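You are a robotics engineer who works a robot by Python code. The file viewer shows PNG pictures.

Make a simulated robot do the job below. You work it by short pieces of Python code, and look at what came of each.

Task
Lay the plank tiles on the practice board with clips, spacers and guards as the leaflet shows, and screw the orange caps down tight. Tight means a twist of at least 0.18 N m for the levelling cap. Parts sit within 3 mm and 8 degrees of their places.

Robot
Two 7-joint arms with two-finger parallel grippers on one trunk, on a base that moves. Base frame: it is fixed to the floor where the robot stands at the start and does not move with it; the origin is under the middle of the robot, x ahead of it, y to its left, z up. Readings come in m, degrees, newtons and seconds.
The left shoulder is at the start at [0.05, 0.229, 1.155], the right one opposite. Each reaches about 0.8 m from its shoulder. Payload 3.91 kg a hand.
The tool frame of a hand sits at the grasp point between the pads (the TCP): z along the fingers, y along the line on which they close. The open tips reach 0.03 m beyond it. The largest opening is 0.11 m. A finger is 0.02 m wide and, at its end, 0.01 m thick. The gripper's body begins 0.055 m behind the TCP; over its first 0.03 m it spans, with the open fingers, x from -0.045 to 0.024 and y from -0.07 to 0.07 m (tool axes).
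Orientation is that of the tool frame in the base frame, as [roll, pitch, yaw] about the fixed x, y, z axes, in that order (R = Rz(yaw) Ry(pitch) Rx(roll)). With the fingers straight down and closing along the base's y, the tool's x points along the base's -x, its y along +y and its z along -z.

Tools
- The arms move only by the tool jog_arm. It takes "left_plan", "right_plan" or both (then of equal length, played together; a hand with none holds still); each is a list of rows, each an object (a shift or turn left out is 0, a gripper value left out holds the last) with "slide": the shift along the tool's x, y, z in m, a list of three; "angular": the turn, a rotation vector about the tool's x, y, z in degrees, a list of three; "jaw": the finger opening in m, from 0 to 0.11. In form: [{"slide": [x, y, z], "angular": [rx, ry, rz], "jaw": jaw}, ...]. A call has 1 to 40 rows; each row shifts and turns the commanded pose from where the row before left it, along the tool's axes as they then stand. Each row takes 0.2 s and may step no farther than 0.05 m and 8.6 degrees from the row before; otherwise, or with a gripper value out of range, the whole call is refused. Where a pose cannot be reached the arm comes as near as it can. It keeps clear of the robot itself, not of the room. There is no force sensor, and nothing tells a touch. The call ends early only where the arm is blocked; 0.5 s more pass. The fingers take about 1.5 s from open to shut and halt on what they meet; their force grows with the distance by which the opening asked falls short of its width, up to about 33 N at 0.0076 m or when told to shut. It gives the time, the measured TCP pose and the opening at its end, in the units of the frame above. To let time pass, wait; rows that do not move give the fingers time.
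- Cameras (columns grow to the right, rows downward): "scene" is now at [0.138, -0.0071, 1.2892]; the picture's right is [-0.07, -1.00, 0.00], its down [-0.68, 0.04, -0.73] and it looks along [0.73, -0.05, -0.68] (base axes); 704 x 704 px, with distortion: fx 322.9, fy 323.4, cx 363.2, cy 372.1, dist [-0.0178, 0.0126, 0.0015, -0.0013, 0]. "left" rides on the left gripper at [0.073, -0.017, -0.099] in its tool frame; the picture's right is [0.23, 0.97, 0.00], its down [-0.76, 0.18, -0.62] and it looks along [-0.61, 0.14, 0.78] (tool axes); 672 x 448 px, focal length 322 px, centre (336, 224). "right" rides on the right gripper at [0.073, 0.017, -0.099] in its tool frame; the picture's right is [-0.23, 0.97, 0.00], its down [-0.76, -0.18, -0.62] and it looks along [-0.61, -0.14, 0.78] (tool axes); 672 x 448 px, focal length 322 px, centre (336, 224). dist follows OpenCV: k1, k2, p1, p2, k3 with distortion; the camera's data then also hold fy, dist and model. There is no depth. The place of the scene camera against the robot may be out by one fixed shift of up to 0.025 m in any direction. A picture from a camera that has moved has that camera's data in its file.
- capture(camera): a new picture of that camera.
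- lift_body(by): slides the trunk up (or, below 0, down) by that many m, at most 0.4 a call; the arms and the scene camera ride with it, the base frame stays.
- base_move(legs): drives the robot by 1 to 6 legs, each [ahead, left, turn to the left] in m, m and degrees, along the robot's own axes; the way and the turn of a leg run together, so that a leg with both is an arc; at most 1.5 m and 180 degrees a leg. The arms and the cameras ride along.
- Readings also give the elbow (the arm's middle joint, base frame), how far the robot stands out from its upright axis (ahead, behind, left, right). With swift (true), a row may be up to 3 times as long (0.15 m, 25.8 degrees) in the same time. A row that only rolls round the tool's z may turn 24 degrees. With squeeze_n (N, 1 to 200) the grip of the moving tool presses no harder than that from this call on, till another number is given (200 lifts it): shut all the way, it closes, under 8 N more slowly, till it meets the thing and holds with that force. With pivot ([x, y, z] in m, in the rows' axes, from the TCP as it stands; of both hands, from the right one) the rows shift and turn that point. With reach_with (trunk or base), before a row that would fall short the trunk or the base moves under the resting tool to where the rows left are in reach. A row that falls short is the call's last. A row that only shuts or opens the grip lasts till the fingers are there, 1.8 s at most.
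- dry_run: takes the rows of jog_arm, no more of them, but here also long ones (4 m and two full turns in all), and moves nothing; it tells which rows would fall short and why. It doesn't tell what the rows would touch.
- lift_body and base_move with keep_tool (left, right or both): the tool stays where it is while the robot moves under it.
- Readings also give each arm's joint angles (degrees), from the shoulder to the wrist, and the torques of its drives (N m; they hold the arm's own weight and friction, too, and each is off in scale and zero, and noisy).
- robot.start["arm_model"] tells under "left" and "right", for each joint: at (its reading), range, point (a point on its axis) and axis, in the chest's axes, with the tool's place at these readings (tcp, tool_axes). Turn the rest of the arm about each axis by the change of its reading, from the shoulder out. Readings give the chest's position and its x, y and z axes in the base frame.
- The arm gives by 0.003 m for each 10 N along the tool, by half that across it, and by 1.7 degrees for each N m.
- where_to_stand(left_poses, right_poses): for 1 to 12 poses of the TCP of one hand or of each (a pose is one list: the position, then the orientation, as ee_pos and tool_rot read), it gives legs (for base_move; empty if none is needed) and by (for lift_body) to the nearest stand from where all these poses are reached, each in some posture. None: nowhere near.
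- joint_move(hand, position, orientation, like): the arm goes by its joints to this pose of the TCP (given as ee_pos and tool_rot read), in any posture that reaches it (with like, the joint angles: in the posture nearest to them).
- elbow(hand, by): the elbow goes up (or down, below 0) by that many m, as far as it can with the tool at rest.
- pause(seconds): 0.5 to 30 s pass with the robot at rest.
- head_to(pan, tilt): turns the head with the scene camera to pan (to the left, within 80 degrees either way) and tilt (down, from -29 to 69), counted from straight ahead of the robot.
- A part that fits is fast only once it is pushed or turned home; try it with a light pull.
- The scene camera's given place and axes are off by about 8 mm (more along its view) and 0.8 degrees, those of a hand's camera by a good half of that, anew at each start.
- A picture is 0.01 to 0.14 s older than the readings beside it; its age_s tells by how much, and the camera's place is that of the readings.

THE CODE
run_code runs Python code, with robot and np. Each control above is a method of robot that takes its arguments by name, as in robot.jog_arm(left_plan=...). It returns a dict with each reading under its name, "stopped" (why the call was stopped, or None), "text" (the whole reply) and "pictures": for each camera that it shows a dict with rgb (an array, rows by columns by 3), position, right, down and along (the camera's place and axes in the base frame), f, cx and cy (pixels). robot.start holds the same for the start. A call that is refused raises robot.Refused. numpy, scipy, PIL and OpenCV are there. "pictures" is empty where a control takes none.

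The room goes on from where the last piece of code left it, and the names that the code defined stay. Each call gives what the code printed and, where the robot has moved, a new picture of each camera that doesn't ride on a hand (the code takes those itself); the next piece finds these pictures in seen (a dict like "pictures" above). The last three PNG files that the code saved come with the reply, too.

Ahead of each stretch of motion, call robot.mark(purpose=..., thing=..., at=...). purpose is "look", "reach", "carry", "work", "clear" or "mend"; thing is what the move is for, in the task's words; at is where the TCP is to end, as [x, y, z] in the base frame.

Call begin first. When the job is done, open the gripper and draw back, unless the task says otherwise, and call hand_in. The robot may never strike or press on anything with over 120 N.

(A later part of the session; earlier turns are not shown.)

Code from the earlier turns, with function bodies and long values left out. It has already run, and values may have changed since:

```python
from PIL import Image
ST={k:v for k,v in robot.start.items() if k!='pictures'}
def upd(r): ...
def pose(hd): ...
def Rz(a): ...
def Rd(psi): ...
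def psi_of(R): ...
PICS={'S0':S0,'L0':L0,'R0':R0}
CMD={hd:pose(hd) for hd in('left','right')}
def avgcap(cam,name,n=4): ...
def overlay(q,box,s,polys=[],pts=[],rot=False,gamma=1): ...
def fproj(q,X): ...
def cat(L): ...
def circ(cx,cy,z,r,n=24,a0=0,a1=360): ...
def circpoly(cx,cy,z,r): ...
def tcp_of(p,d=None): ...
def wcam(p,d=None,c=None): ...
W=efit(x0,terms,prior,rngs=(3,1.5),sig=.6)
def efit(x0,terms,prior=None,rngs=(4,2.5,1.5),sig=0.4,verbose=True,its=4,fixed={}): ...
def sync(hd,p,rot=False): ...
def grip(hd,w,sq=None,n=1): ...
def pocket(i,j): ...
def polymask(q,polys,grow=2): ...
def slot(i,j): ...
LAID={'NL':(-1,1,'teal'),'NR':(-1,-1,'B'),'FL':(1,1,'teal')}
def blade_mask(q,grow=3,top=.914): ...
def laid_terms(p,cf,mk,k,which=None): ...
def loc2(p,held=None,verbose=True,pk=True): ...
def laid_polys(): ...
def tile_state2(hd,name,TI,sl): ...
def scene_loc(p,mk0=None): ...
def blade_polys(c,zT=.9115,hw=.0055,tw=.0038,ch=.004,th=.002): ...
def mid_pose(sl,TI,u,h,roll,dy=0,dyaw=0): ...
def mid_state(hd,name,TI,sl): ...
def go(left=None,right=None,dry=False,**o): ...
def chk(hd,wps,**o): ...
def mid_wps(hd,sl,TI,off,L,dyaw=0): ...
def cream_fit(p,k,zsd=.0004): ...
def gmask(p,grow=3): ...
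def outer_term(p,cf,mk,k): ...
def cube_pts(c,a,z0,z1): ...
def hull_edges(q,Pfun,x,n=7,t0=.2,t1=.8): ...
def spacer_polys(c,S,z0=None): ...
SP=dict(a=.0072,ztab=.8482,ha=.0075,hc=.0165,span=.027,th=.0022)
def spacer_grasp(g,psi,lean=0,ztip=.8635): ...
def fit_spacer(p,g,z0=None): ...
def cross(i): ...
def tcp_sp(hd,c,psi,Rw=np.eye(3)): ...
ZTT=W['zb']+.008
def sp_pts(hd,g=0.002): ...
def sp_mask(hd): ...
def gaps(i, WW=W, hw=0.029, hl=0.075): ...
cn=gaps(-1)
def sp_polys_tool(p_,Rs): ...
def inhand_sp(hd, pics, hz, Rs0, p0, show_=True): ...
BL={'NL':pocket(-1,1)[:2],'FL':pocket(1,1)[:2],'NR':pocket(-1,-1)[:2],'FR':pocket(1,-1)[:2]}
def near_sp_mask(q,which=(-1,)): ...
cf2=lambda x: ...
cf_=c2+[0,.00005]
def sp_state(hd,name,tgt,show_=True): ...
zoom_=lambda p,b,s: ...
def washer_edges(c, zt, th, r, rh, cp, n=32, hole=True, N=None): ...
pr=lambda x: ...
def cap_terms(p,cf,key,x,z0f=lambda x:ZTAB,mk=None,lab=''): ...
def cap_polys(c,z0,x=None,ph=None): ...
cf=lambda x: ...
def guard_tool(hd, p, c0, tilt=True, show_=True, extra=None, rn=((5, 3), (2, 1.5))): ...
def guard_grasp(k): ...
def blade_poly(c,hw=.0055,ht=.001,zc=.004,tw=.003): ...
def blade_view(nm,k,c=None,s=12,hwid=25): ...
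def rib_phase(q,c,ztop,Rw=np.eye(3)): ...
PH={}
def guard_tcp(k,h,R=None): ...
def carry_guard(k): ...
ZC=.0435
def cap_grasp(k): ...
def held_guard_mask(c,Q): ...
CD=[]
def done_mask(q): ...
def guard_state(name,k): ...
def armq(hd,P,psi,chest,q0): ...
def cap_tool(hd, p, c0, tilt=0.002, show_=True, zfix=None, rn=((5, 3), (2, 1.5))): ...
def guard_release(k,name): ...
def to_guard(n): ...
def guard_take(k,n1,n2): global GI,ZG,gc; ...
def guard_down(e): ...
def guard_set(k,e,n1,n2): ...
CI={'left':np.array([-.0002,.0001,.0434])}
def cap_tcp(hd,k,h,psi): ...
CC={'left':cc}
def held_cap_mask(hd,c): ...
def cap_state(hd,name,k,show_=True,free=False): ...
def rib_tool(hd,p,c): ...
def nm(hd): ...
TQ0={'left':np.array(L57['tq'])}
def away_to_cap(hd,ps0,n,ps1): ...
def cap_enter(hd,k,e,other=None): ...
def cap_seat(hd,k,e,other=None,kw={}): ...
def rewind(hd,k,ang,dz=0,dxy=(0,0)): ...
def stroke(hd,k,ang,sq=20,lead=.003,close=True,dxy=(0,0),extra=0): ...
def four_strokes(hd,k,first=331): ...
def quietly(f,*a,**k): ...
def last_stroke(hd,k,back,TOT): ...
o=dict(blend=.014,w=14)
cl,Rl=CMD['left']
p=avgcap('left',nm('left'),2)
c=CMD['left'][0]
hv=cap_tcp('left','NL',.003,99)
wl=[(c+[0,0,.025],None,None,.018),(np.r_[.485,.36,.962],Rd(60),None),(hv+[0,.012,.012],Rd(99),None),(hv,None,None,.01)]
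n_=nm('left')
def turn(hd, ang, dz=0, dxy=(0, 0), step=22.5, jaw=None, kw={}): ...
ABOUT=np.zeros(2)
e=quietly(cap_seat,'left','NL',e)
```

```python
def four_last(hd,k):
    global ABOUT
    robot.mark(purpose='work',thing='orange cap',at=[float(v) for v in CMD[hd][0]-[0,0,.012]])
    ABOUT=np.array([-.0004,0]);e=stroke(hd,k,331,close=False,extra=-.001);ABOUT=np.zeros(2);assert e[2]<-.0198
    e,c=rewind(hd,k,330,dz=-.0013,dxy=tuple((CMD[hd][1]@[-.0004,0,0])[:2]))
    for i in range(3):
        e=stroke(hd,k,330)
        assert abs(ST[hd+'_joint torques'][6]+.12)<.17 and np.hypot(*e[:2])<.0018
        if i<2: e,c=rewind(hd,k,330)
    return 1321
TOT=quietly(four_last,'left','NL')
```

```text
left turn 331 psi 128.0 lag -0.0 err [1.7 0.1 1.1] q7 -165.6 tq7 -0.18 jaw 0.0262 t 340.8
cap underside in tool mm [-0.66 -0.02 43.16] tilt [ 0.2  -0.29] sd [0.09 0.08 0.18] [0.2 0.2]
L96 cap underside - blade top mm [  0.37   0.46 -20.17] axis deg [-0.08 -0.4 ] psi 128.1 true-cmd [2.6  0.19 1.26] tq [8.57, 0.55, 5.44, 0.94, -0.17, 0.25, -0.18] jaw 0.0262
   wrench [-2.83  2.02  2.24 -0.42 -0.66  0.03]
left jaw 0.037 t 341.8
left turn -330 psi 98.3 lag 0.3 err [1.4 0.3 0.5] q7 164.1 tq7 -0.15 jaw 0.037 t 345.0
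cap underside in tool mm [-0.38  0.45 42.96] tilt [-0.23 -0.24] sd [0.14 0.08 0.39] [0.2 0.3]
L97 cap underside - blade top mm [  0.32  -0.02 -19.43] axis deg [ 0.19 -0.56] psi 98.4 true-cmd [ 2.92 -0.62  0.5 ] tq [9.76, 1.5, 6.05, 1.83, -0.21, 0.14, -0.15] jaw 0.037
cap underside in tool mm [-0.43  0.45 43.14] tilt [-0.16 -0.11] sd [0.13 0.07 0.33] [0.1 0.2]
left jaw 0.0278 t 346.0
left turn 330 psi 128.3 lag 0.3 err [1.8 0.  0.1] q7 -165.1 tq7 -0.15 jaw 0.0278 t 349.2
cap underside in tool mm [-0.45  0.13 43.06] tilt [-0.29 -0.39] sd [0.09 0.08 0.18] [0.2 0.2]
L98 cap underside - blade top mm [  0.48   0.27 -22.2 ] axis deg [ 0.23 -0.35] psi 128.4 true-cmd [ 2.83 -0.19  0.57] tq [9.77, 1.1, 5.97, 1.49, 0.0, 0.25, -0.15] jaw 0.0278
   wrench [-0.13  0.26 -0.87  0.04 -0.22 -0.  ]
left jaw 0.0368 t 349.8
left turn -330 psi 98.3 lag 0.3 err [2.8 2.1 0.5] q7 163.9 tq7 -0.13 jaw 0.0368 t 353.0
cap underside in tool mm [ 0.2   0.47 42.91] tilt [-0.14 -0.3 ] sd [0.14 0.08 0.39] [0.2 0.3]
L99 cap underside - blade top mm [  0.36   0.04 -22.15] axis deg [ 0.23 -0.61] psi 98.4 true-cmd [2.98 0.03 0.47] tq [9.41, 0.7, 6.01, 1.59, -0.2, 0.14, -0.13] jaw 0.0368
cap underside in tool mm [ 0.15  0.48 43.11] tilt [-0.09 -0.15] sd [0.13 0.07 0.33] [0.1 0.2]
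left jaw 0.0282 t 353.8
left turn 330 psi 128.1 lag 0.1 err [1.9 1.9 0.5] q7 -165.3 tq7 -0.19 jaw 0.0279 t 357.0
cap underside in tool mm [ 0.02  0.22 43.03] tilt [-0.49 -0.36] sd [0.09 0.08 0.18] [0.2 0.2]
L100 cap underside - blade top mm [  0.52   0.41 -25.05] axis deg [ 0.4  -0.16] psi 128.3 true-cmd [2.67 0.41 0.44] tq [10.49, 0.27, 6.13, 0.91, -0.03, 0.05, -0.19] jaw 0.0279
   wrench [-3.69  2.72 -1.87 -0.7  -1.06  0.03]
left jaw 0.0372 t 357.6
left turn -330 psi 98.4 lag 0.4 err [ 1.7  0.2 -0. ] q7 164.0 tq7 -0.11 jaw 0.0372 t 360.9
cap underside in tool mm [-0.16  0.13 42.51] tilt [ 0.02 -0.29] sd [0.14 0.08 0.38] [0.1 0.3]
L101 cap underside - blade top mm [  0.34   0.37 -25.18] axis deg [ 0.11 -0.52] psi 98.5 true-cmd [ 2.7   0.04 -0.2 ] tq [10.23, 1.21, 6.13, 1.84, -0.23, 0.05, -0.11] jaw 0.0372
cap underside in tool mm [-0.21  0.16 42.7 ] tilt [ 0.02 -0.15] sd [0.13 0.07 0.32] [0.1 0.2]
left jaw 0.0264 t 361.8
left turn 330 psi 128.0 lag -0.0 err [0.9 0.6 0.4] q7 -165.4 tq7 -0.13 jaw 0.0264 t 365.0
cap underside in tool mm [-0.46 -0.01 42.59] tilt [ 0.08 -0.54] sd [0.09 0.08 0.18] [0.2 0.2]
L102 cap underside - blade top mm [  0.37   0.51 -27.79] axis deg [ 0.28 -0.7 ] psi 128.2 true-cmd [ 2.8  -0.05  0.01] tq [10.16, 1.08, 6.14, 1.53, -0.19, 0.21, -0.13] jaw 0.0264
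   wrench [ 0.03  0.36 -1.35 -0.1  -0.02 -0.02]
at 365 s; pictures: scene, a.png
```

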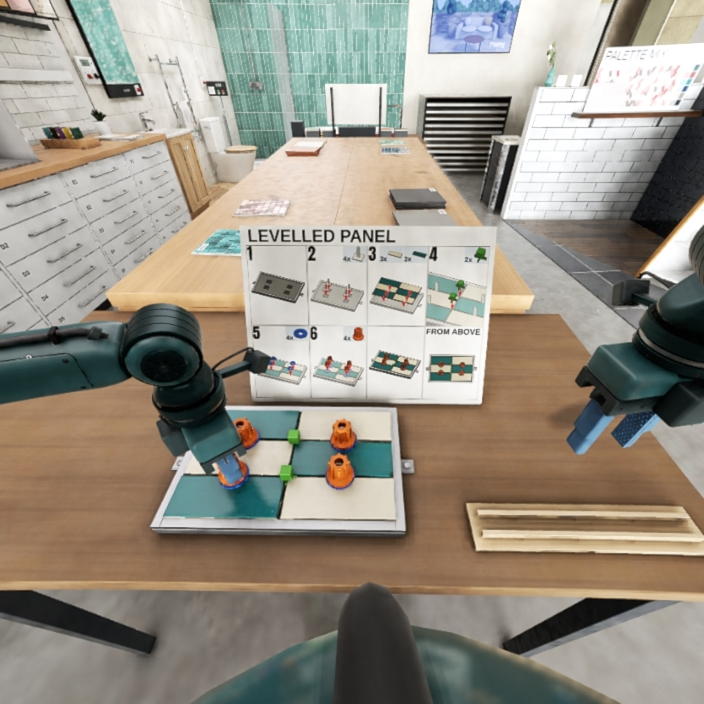

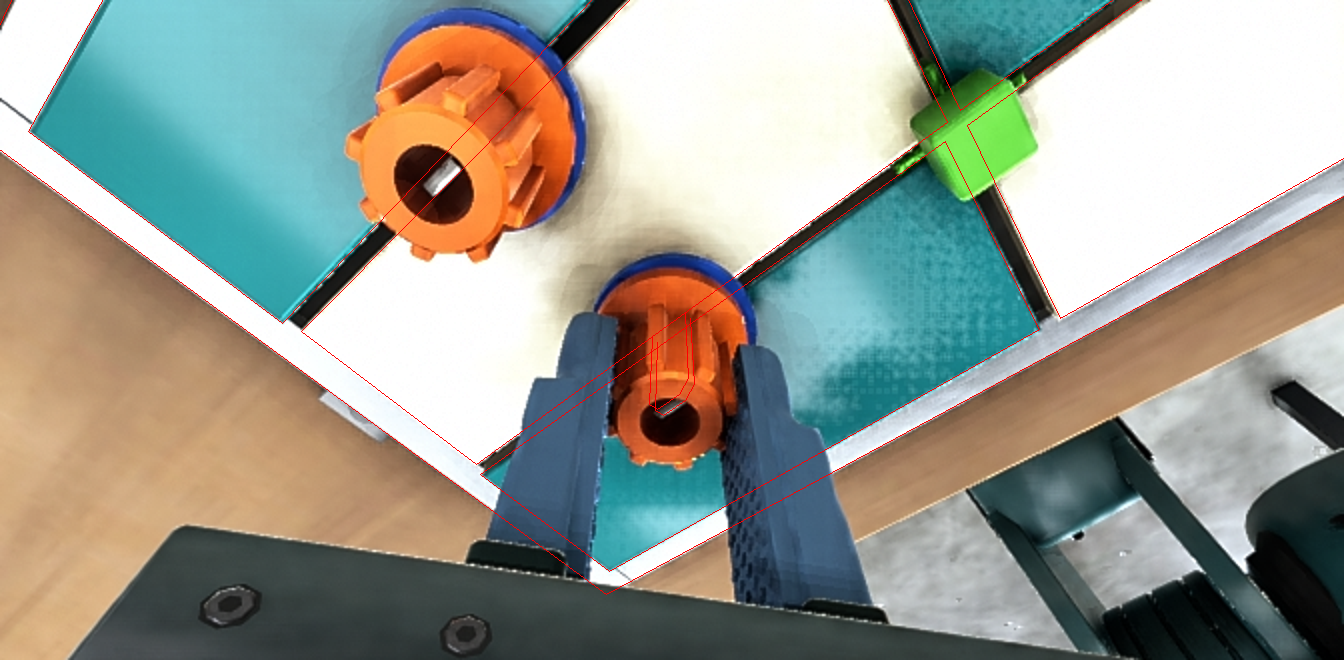

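```python
p=quietly(last_stroke,'left','NL',180,TOT)
```

```text
left jaw 0.0377 t 365.6
left turn -180 psi -51.7 lag 0.3 err [2.4 0.8 1.1] q7 14.6 tq7 -0.14 jaw 0.0377 t 367.7
cap underside in tool mm [-0.8  -0.32 43.04] tilt [ 0.69 -0.33] sd [0.14 0.08 0.39] [0.1 0.3]
L103 cap underside - blade top mm [ -0.43   0.72 -28.24] axis deg [0.03 0.82] psi -51.6 true-cmd [1.25 1.62 0.01] tq [9.36, 0.79, 6.11, 1.27, -0.16, 0.05, -0.14] jaw 0.0377
cap underside in tool mm [-0.9  -0.24 43.37] tilt [ 0.54 -0.11] sd [0.13 0.07 0.32] [0.1 0.2]
left jaw 0.0265 t 368.6
left turn 119 psi -171.1 lag -0.1 err [3.5 1.4 0.2] q7 -104.7 tq7 -0.18 jaw 0.0265 t 370.1
left turn 10 psi 179.7 lag 0.7 err [3.5 1.4 0.2] q7 -114.0 tq7 -0.37 jaw 0.0265 t 370.6
left turn 4 psi 175.5 lag 0.5 err [3.5 1.3 0.2] q7 -118.1 tq7 -0.5 jaw 0.0265 t 371.1
[(1440, 0.06), (1450, 0.25, 0.0265), (1454, 0.38, 0.0265)]
cap underside in tool mm [-1.    0.1  43.25] tilt [-0.04 -0.67] sd [0.09 0.08 0.18] [0.2 0.2]
L104 cap underside - blade top mm [  0.37   0.92 -29.06] axis deg [0.7  0.02] psi 175.8 true-cmd [3.54 0.95 0.41] tq [9.25, 0.5, 5.4, 1.55, -0.28, 0.13, -0.5] jaw 0.0265
cap underside in tool mm [-1.    0.1  43.25] tilt [-0.04 -0.67] sd [0.09 0.08 0.18] [0.2 0.2]
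at 371 s; pictures: scene, a.png
```

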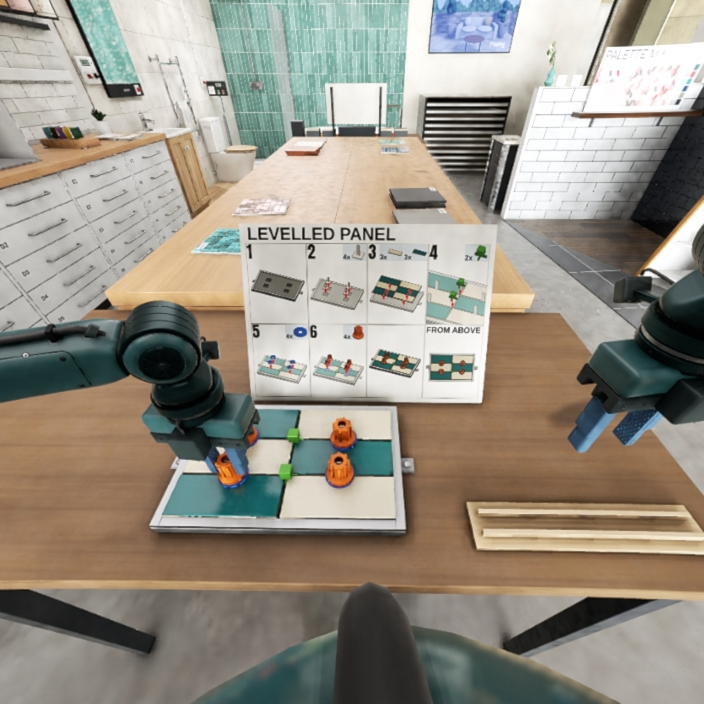

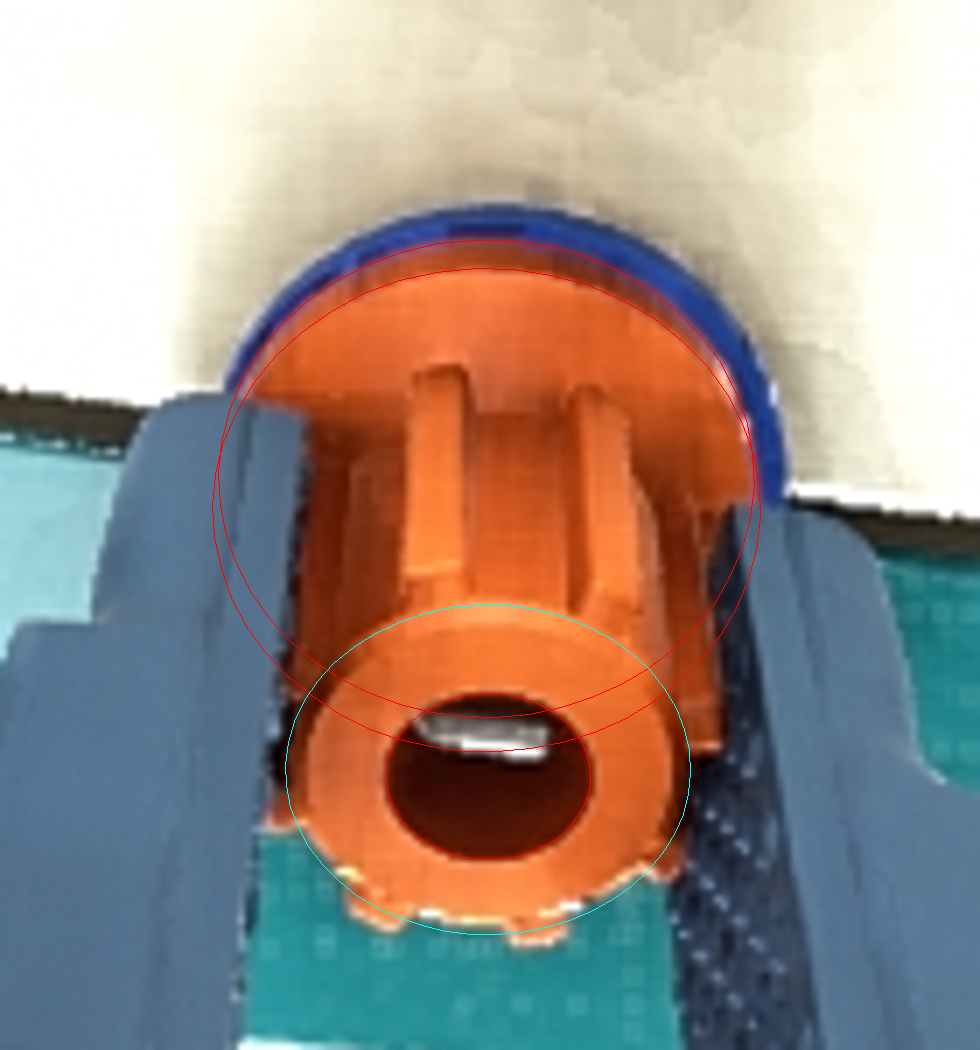

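```python
CD.append('NL')
c=CMD['left'][0];wl=[(np.r_[c[:2],.965],None,None,.02),(np.r_[.50,.16,1.03],None,None)]
assert chk('left',wl,blend=.014)>.012
robot.mark(purpose='clear',thing='orange cap',at=[float(v) for v in wl[-1][0]])
grip('left',.046)
n_=nm('left');e=quietly(cap_state,'left',n_,'NL',free=True)
o=Image.new('RGB',(1800,1000));o.paste(zoom_(L104,(290,120,380,220),10),(0,0));o.paste(zoom_(PICS[n_],(290,120,380,220),10),(900,0));o.save('a.png')
go(left=wl,blend=.014)
avgcap('scene','S24');avgcap('left','L110');avgcap('right','R90')
zoom_(S24,(140,390,420,545),6).save('b.png')
o=Image.new('RGB',(1344,448));o.paste(Image.fromarray(L110['rgb']),(0,0));o.paste(Image.fromarray(R90['rgb']),(672,0));o.save('c.png')
```

```text
left 8 rows; leaflet clearance 0.139, ik err 0.0000, joint margin 16 q end [  96.   76.  -85.  117.   96.  -99. -148.]
left jaw 0.0453 t 371.6
cap underside in tool mm [-1.47  0.32 43.34] tilt [-0.05 -0.06] sd [0.13 0.06 0.31] [0.1 0.2]
L105 cap underside - blade top mm [ -0.09   0.78 -30.22] axis deg [0.11 0.05] psi 175.3 true-cmd [ 3.58  0.96 -0.67] tq [9.64, 0.38, 5.91, 1.35, -0.18, 0.17, -0.19] jaw 0.0453
left p [0.4995 0.1604 1.0292] psi 175.1 tiltvec [ 0.002 -0.002] err mm [-0.5  0.4 -0.8] rot err [-0.1 -0.1  0.1] jaw 0.0453 
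   q [94.5, 75.7, -83.3, 116.4, 96.0, -99.3, -148.4] tq [6.93, -0.36, 5.96, 0.04, -0.25, 0.05, -0.12] elbow [0.2493, 0.3212, 1.1675]
t 373.7 chest [0.15, -0.2139, 1.1594]
at 374 s; pictures: scene, a.png, b.png, c.png
```

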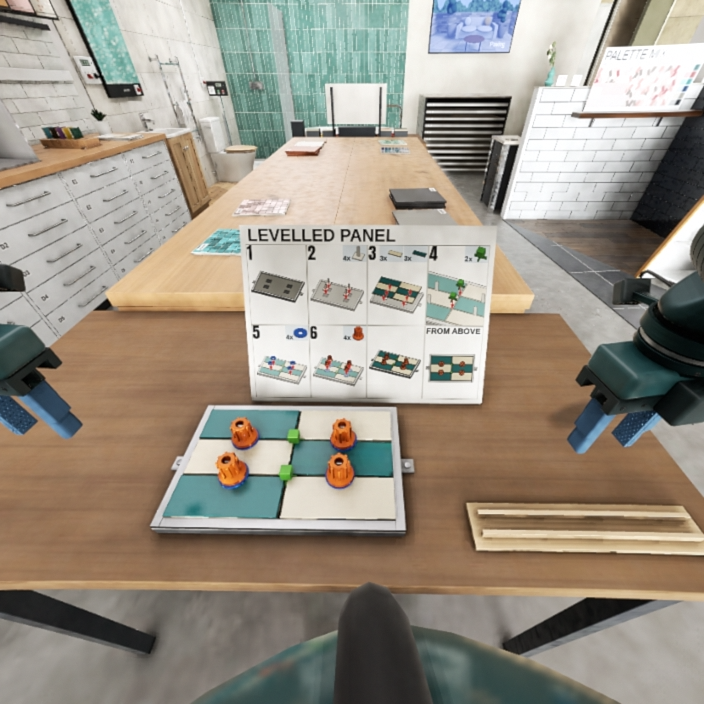

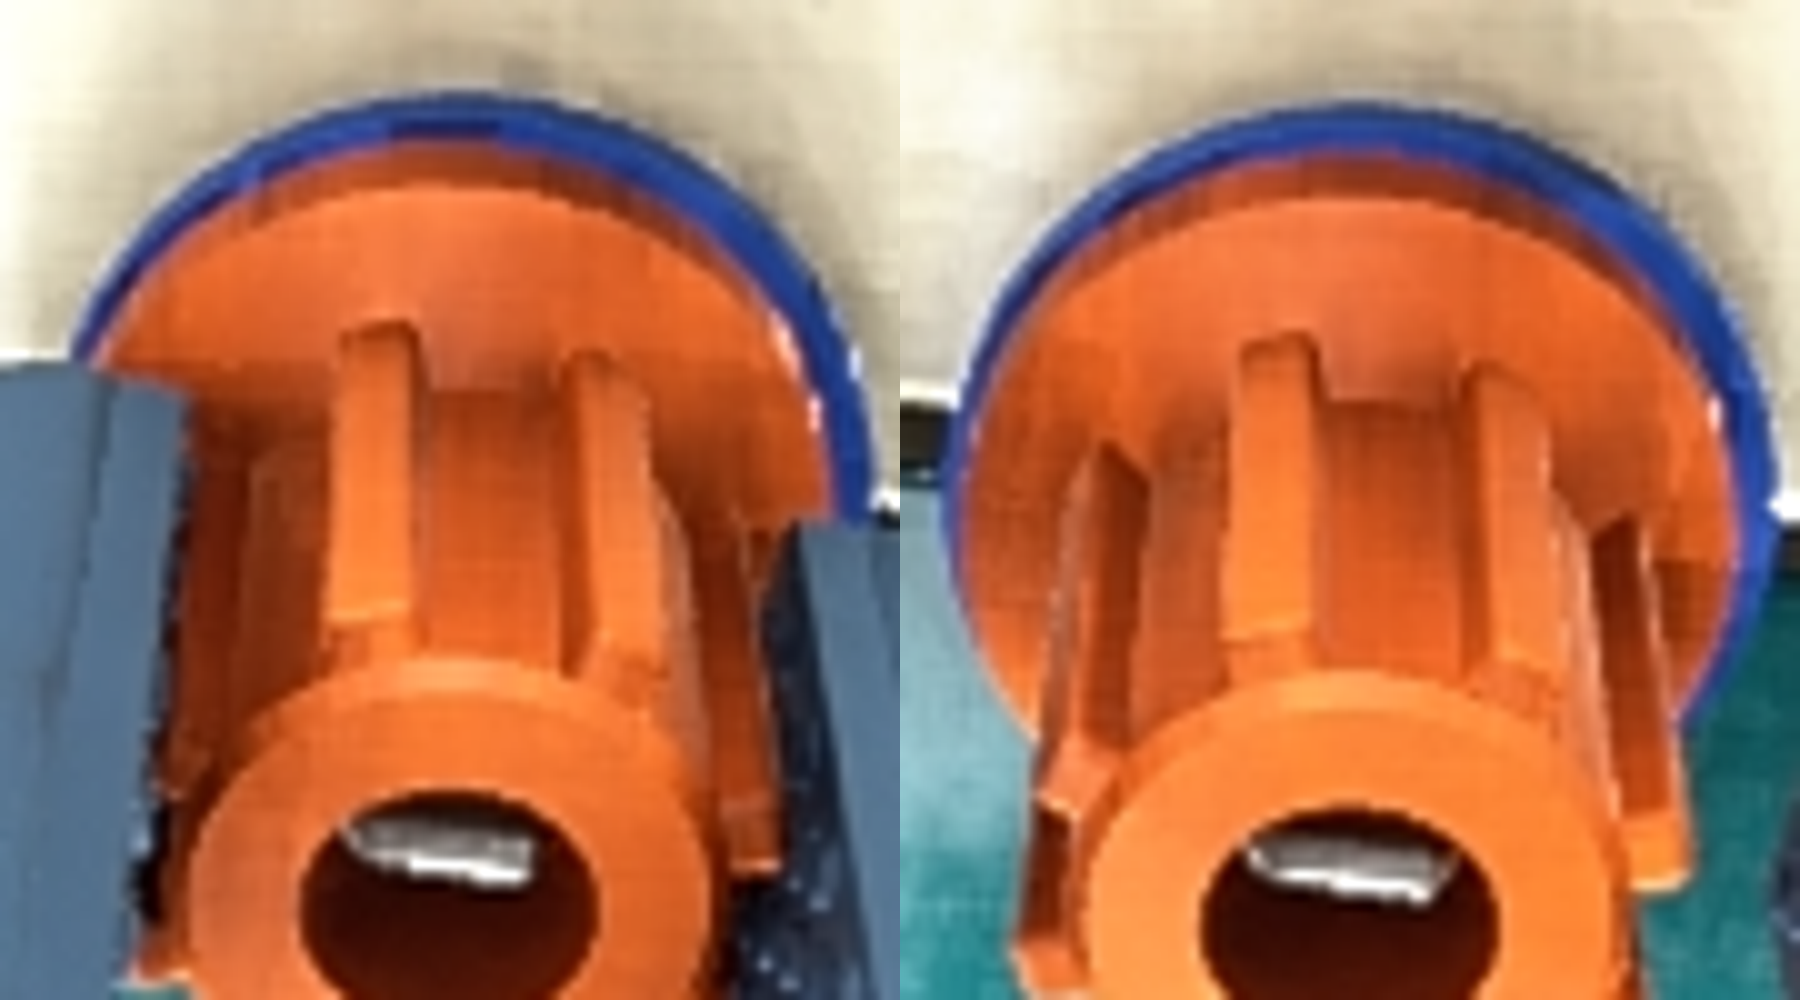

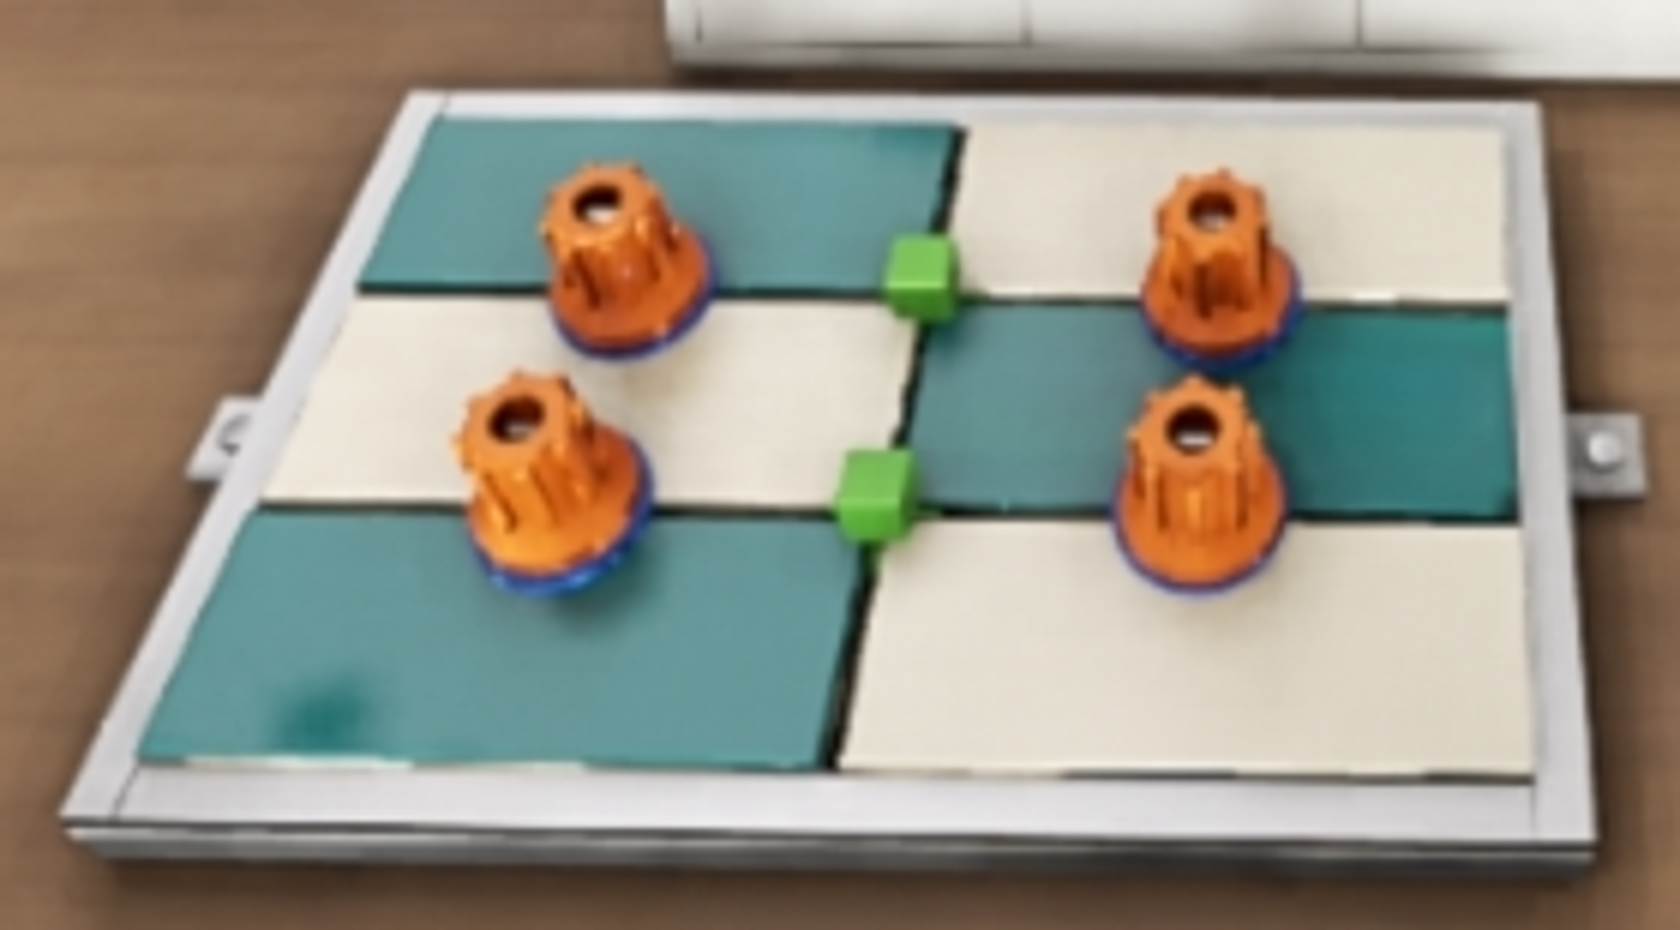

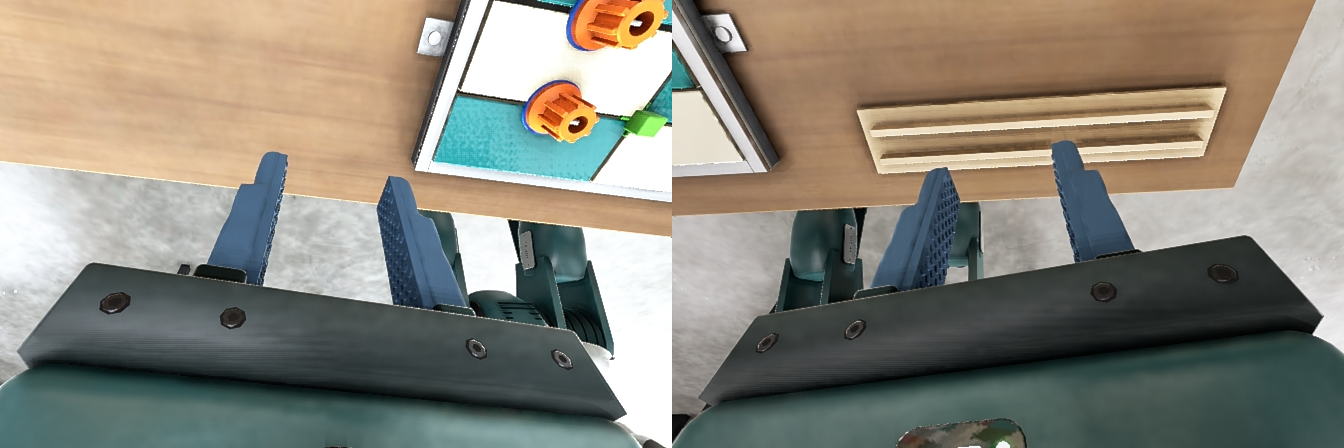

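```python
q0=wcam(S24,np.zeros(6));q=scene_loc(S24,done_mask(q0));mk=gmask(S24)|done_mask(q)
x=efit({'s'+n:W['s'+n].copy() for n in LAID},laid_terms(S24,lambda x:q,mk,''),lambda x:np.concatenate([(x['s'+n]-W['s'+n])/np.array([.003,.003,2]) for n in LAID]),rngs=(3,1.5),fixed=W)
for n,(i,j,_) in LAID.items(): print('tile',n,((x['s'+n][:2]-slot(i,j))*1e3).round(1),'yaw %.2f'%(x['s'+n][2]-W['B'][2]))
IJ={'NL':(-1,1),'FL':(1,1),'NR':(-1,-1),'FR':(1,-1)}
for k in BL:
    xx={'c':BL[k].copy(),'z':.8755};qq=q
    T=cap_terms(S24,lambda x:qq,'c',{**W,**xx},z0f=lambda x:x['z'])
    y=efit(xx,T,lambda x:np.array([(x['z']-.8755)/.001]),rngs=(2,1.5),fixed=W,verbose=False);print('cap',k,((y['c']-pocket(*IJ[k])[:2])*1e3).round(1),'z %.4f'%y['z'])
    E=lambda x:circ(*x['g'],ZTT+.001,.021,16,100,260)
    z=efit({'g':BL[k].copy()},[(S24,lambda x:qq,E,'blue',None,'g')],rngs=(2,1.5),verbose=False);print('  guard',((z['g']-pocket(*IJ[k])[:2])*1e3).round(1))
for i,cc_ in((-1,cn),(1,cf_)):
    Pf=lambda x:cube_pts(x['g'],SP['a'],ZTT+.0005,ZTT+.0162);xx={'g':np.r_[cc_,0.]}
    xx=efit(xx,[(S24,lambda x:q,hull_edges(q,Pf,xx),'green',None,'c')],rngs=(2,1.5),verbose=False);print('spacer',i,((xx['g'][:2]-cross(i))*1e3).round(1),'yaw %.1f'%xx['g'][2])
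# rib angle of each cap against the angle at which it met the thread
start={'FL':107,'FR':70,'NR':81,'NL':99}
for k,nms in(('FL',('L102','L95','L93')),('FR',('L87','L80')),('NR',('L90',)),('NL',('L105',))):
    for n_ in nms:
        qq=wcam(PICS[n_]);xx={'c':BL[k].copy()}
        y=efit(xx,cap_terms(PICS[n_],lambda x:qq,'c',{**W,**xx},z0f=lambda x:.8757),rngs=(4,2,1.5),fixed=W,verbose=False)
        ph,s_=rib_phase(qq,y['c'],.8757+W['ch']);print(k,n_,'turned 1440 +%.1f'%((start[k]+22.5-1440-ph+10)%45-10),'q %.2f'%s_)
```

```text
fit out:140/0.17 NL:45/0.20 NR:17/0.40 FL:43/0.46 FR:15/0.23 MR:34/0.48 ML:17/0.43
fit NL:45/0.19 NR:17/0.10 FL:43/0.18 FR:15/0.15 MR:32/0.15 ML:18/0.18
tile NL [-1.   0.8] yaw -0.15
tile NR [-0.1 -0.3] yaw 0.21
tile FL [-0.   0.3] yaw 0.09
tile FR [-0.3 -0.2] yaw -0.05
tile MR [-0.6 -0.1] yaw -0.47
tile ML [-0.3 -0.7] yaw 0.12
cap NL [0.4 0.7] z 0.8749
  guard [-2.6 -1.3]
cap FL [1.9 1.3] z 0.8743
  guard [-1.3 -0.2]
cap NR [1.2 0.4] z 0.8740
  guard [-1.1  0.8]
cap FR [2.1 0.3] z 0.8743
  guard [-3.2 -1.6]
spacer -1 [-0.4 -0.4] yaw 4.3
spacer 1 [0.6 0.2] yaw 5.7
FL L102 turned 1440 +14.1 q 0.49
FL L95 turned 1440 +13.8 q 0.45
FL L93 turned 1440 +13.3 q 0.45
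FR L87 turned 1440 +10.7 q 0.46
FR L80 turned 1440 +11.6 q 0.46
NR L90 turned 1440 +11.2 q 0.40
NL L105 turned 1440 +9.8 q 0.48
at 374 s; pictures: none, as the robot has not moved
```

```python
ims=[]
for k,nms in(('FL',('L102','L95','L110')),('FR',('L87','L80','R84')),('NR',('L90',)),('NL',('L105','L110'))):
    T=[];xx={'g':BL[k].copy(),'c':BL[k].copy()}
    for n_ in nms:
        p=PICS[n_]
        if 'dd' not in p: loc2(p,done_mask(wcam(p,np.zeros(6))),verbose=False,pk=False)
        qq=wcam(p);cp=qq['position'];m=gmask(p)|polymask(qq,[np.r_[circ(*BL[k],.8755,.0192)[0],circ(*BL[k],.88,.0192)[0],circ(*BL[k],.91,.0152)[0]]],1)
        T.append((p,lambda x,qq=qq:qq,lambda x,cp=cp:washer_edges(x['g'],ZTT+.003,.003,.021,.0064,cp,n=60,hole=False),'blue',m,n_))
        T+=cap_terms(p,lambda x,qq=qq:qq,'c',{**W,**xx},z0f=lambda x:.8755)
    y=efit(xx,T,rngs=(4,2,1.5),fixed=W,verbose=False);nom=pocket(*IJ[k])[:2]
    print(k,'guard',((y['g']-nom)*1e3).round(1),'sd',(efit.sd['g']*1e3).round(2),'cap',((y['c']-nom)*1e3).round(1))
    qq=wcam(PICS[nms[0]]);uv=fproj(qq,np.r_[BL[k],.88][None])[0].astype(int)
    ims.append(overlay(qq,(uv[0]-60,uv[1]-55,uv[0]+60,uv[1]+65),4,[circpoly(*y['g'],z,.021) for z in(ZTT,ZTT+.003)]))
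o=Image.new('RGB',(1920,480));[o.paste(im,(480*i,0)) for i,im in enumerate(ims)];o.save('a.png')
```

```text
FL guard [0.1 0.5] sd [0.03 0.03] cap [0.  0.4]
FR guard [ 0.1 -0.2] sd [0.03 0.04] cap [0.3 0.4]
NR guard [0.3 0.4] sd [0.05 0.05] cap [-0.6  0. ]
NL guard [-1.6 -0.5] sd [0.05 0.05] cap [-0.6  0.1]
at 374 s; pictures: a.png
```

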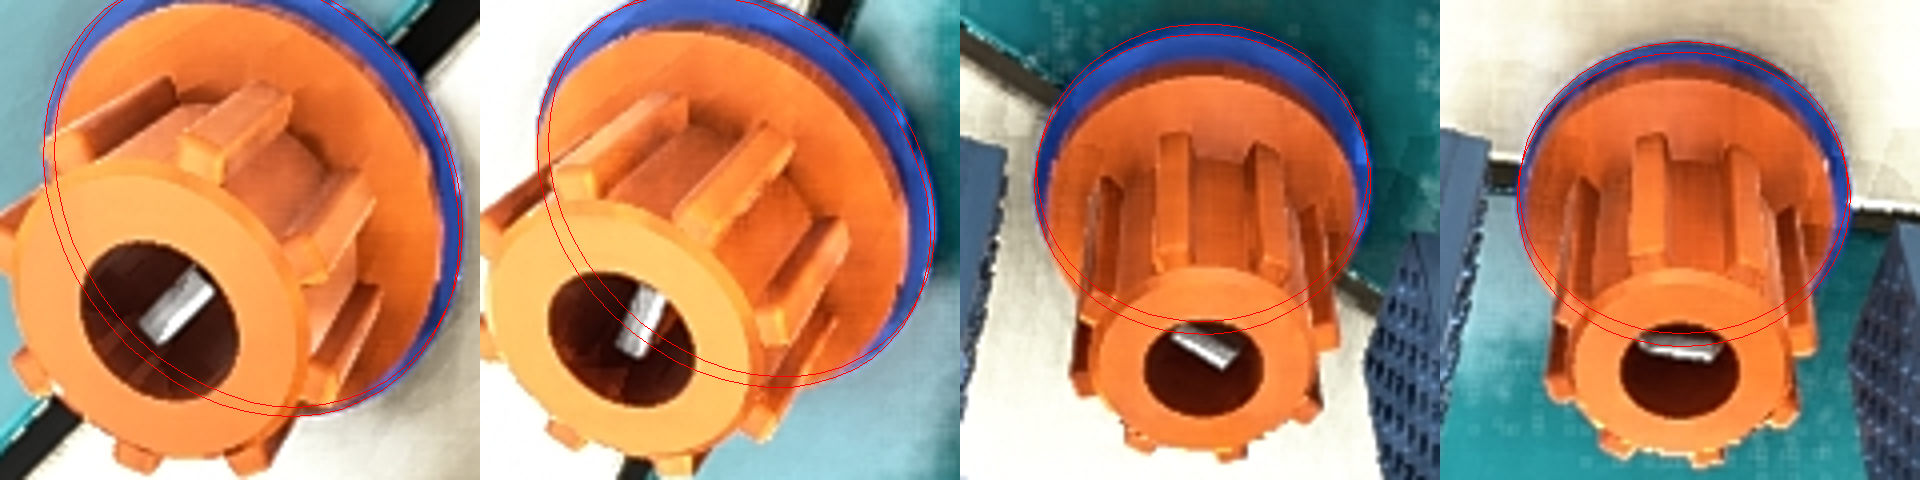

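Request:
hand_in()

```text
Handed in.
```

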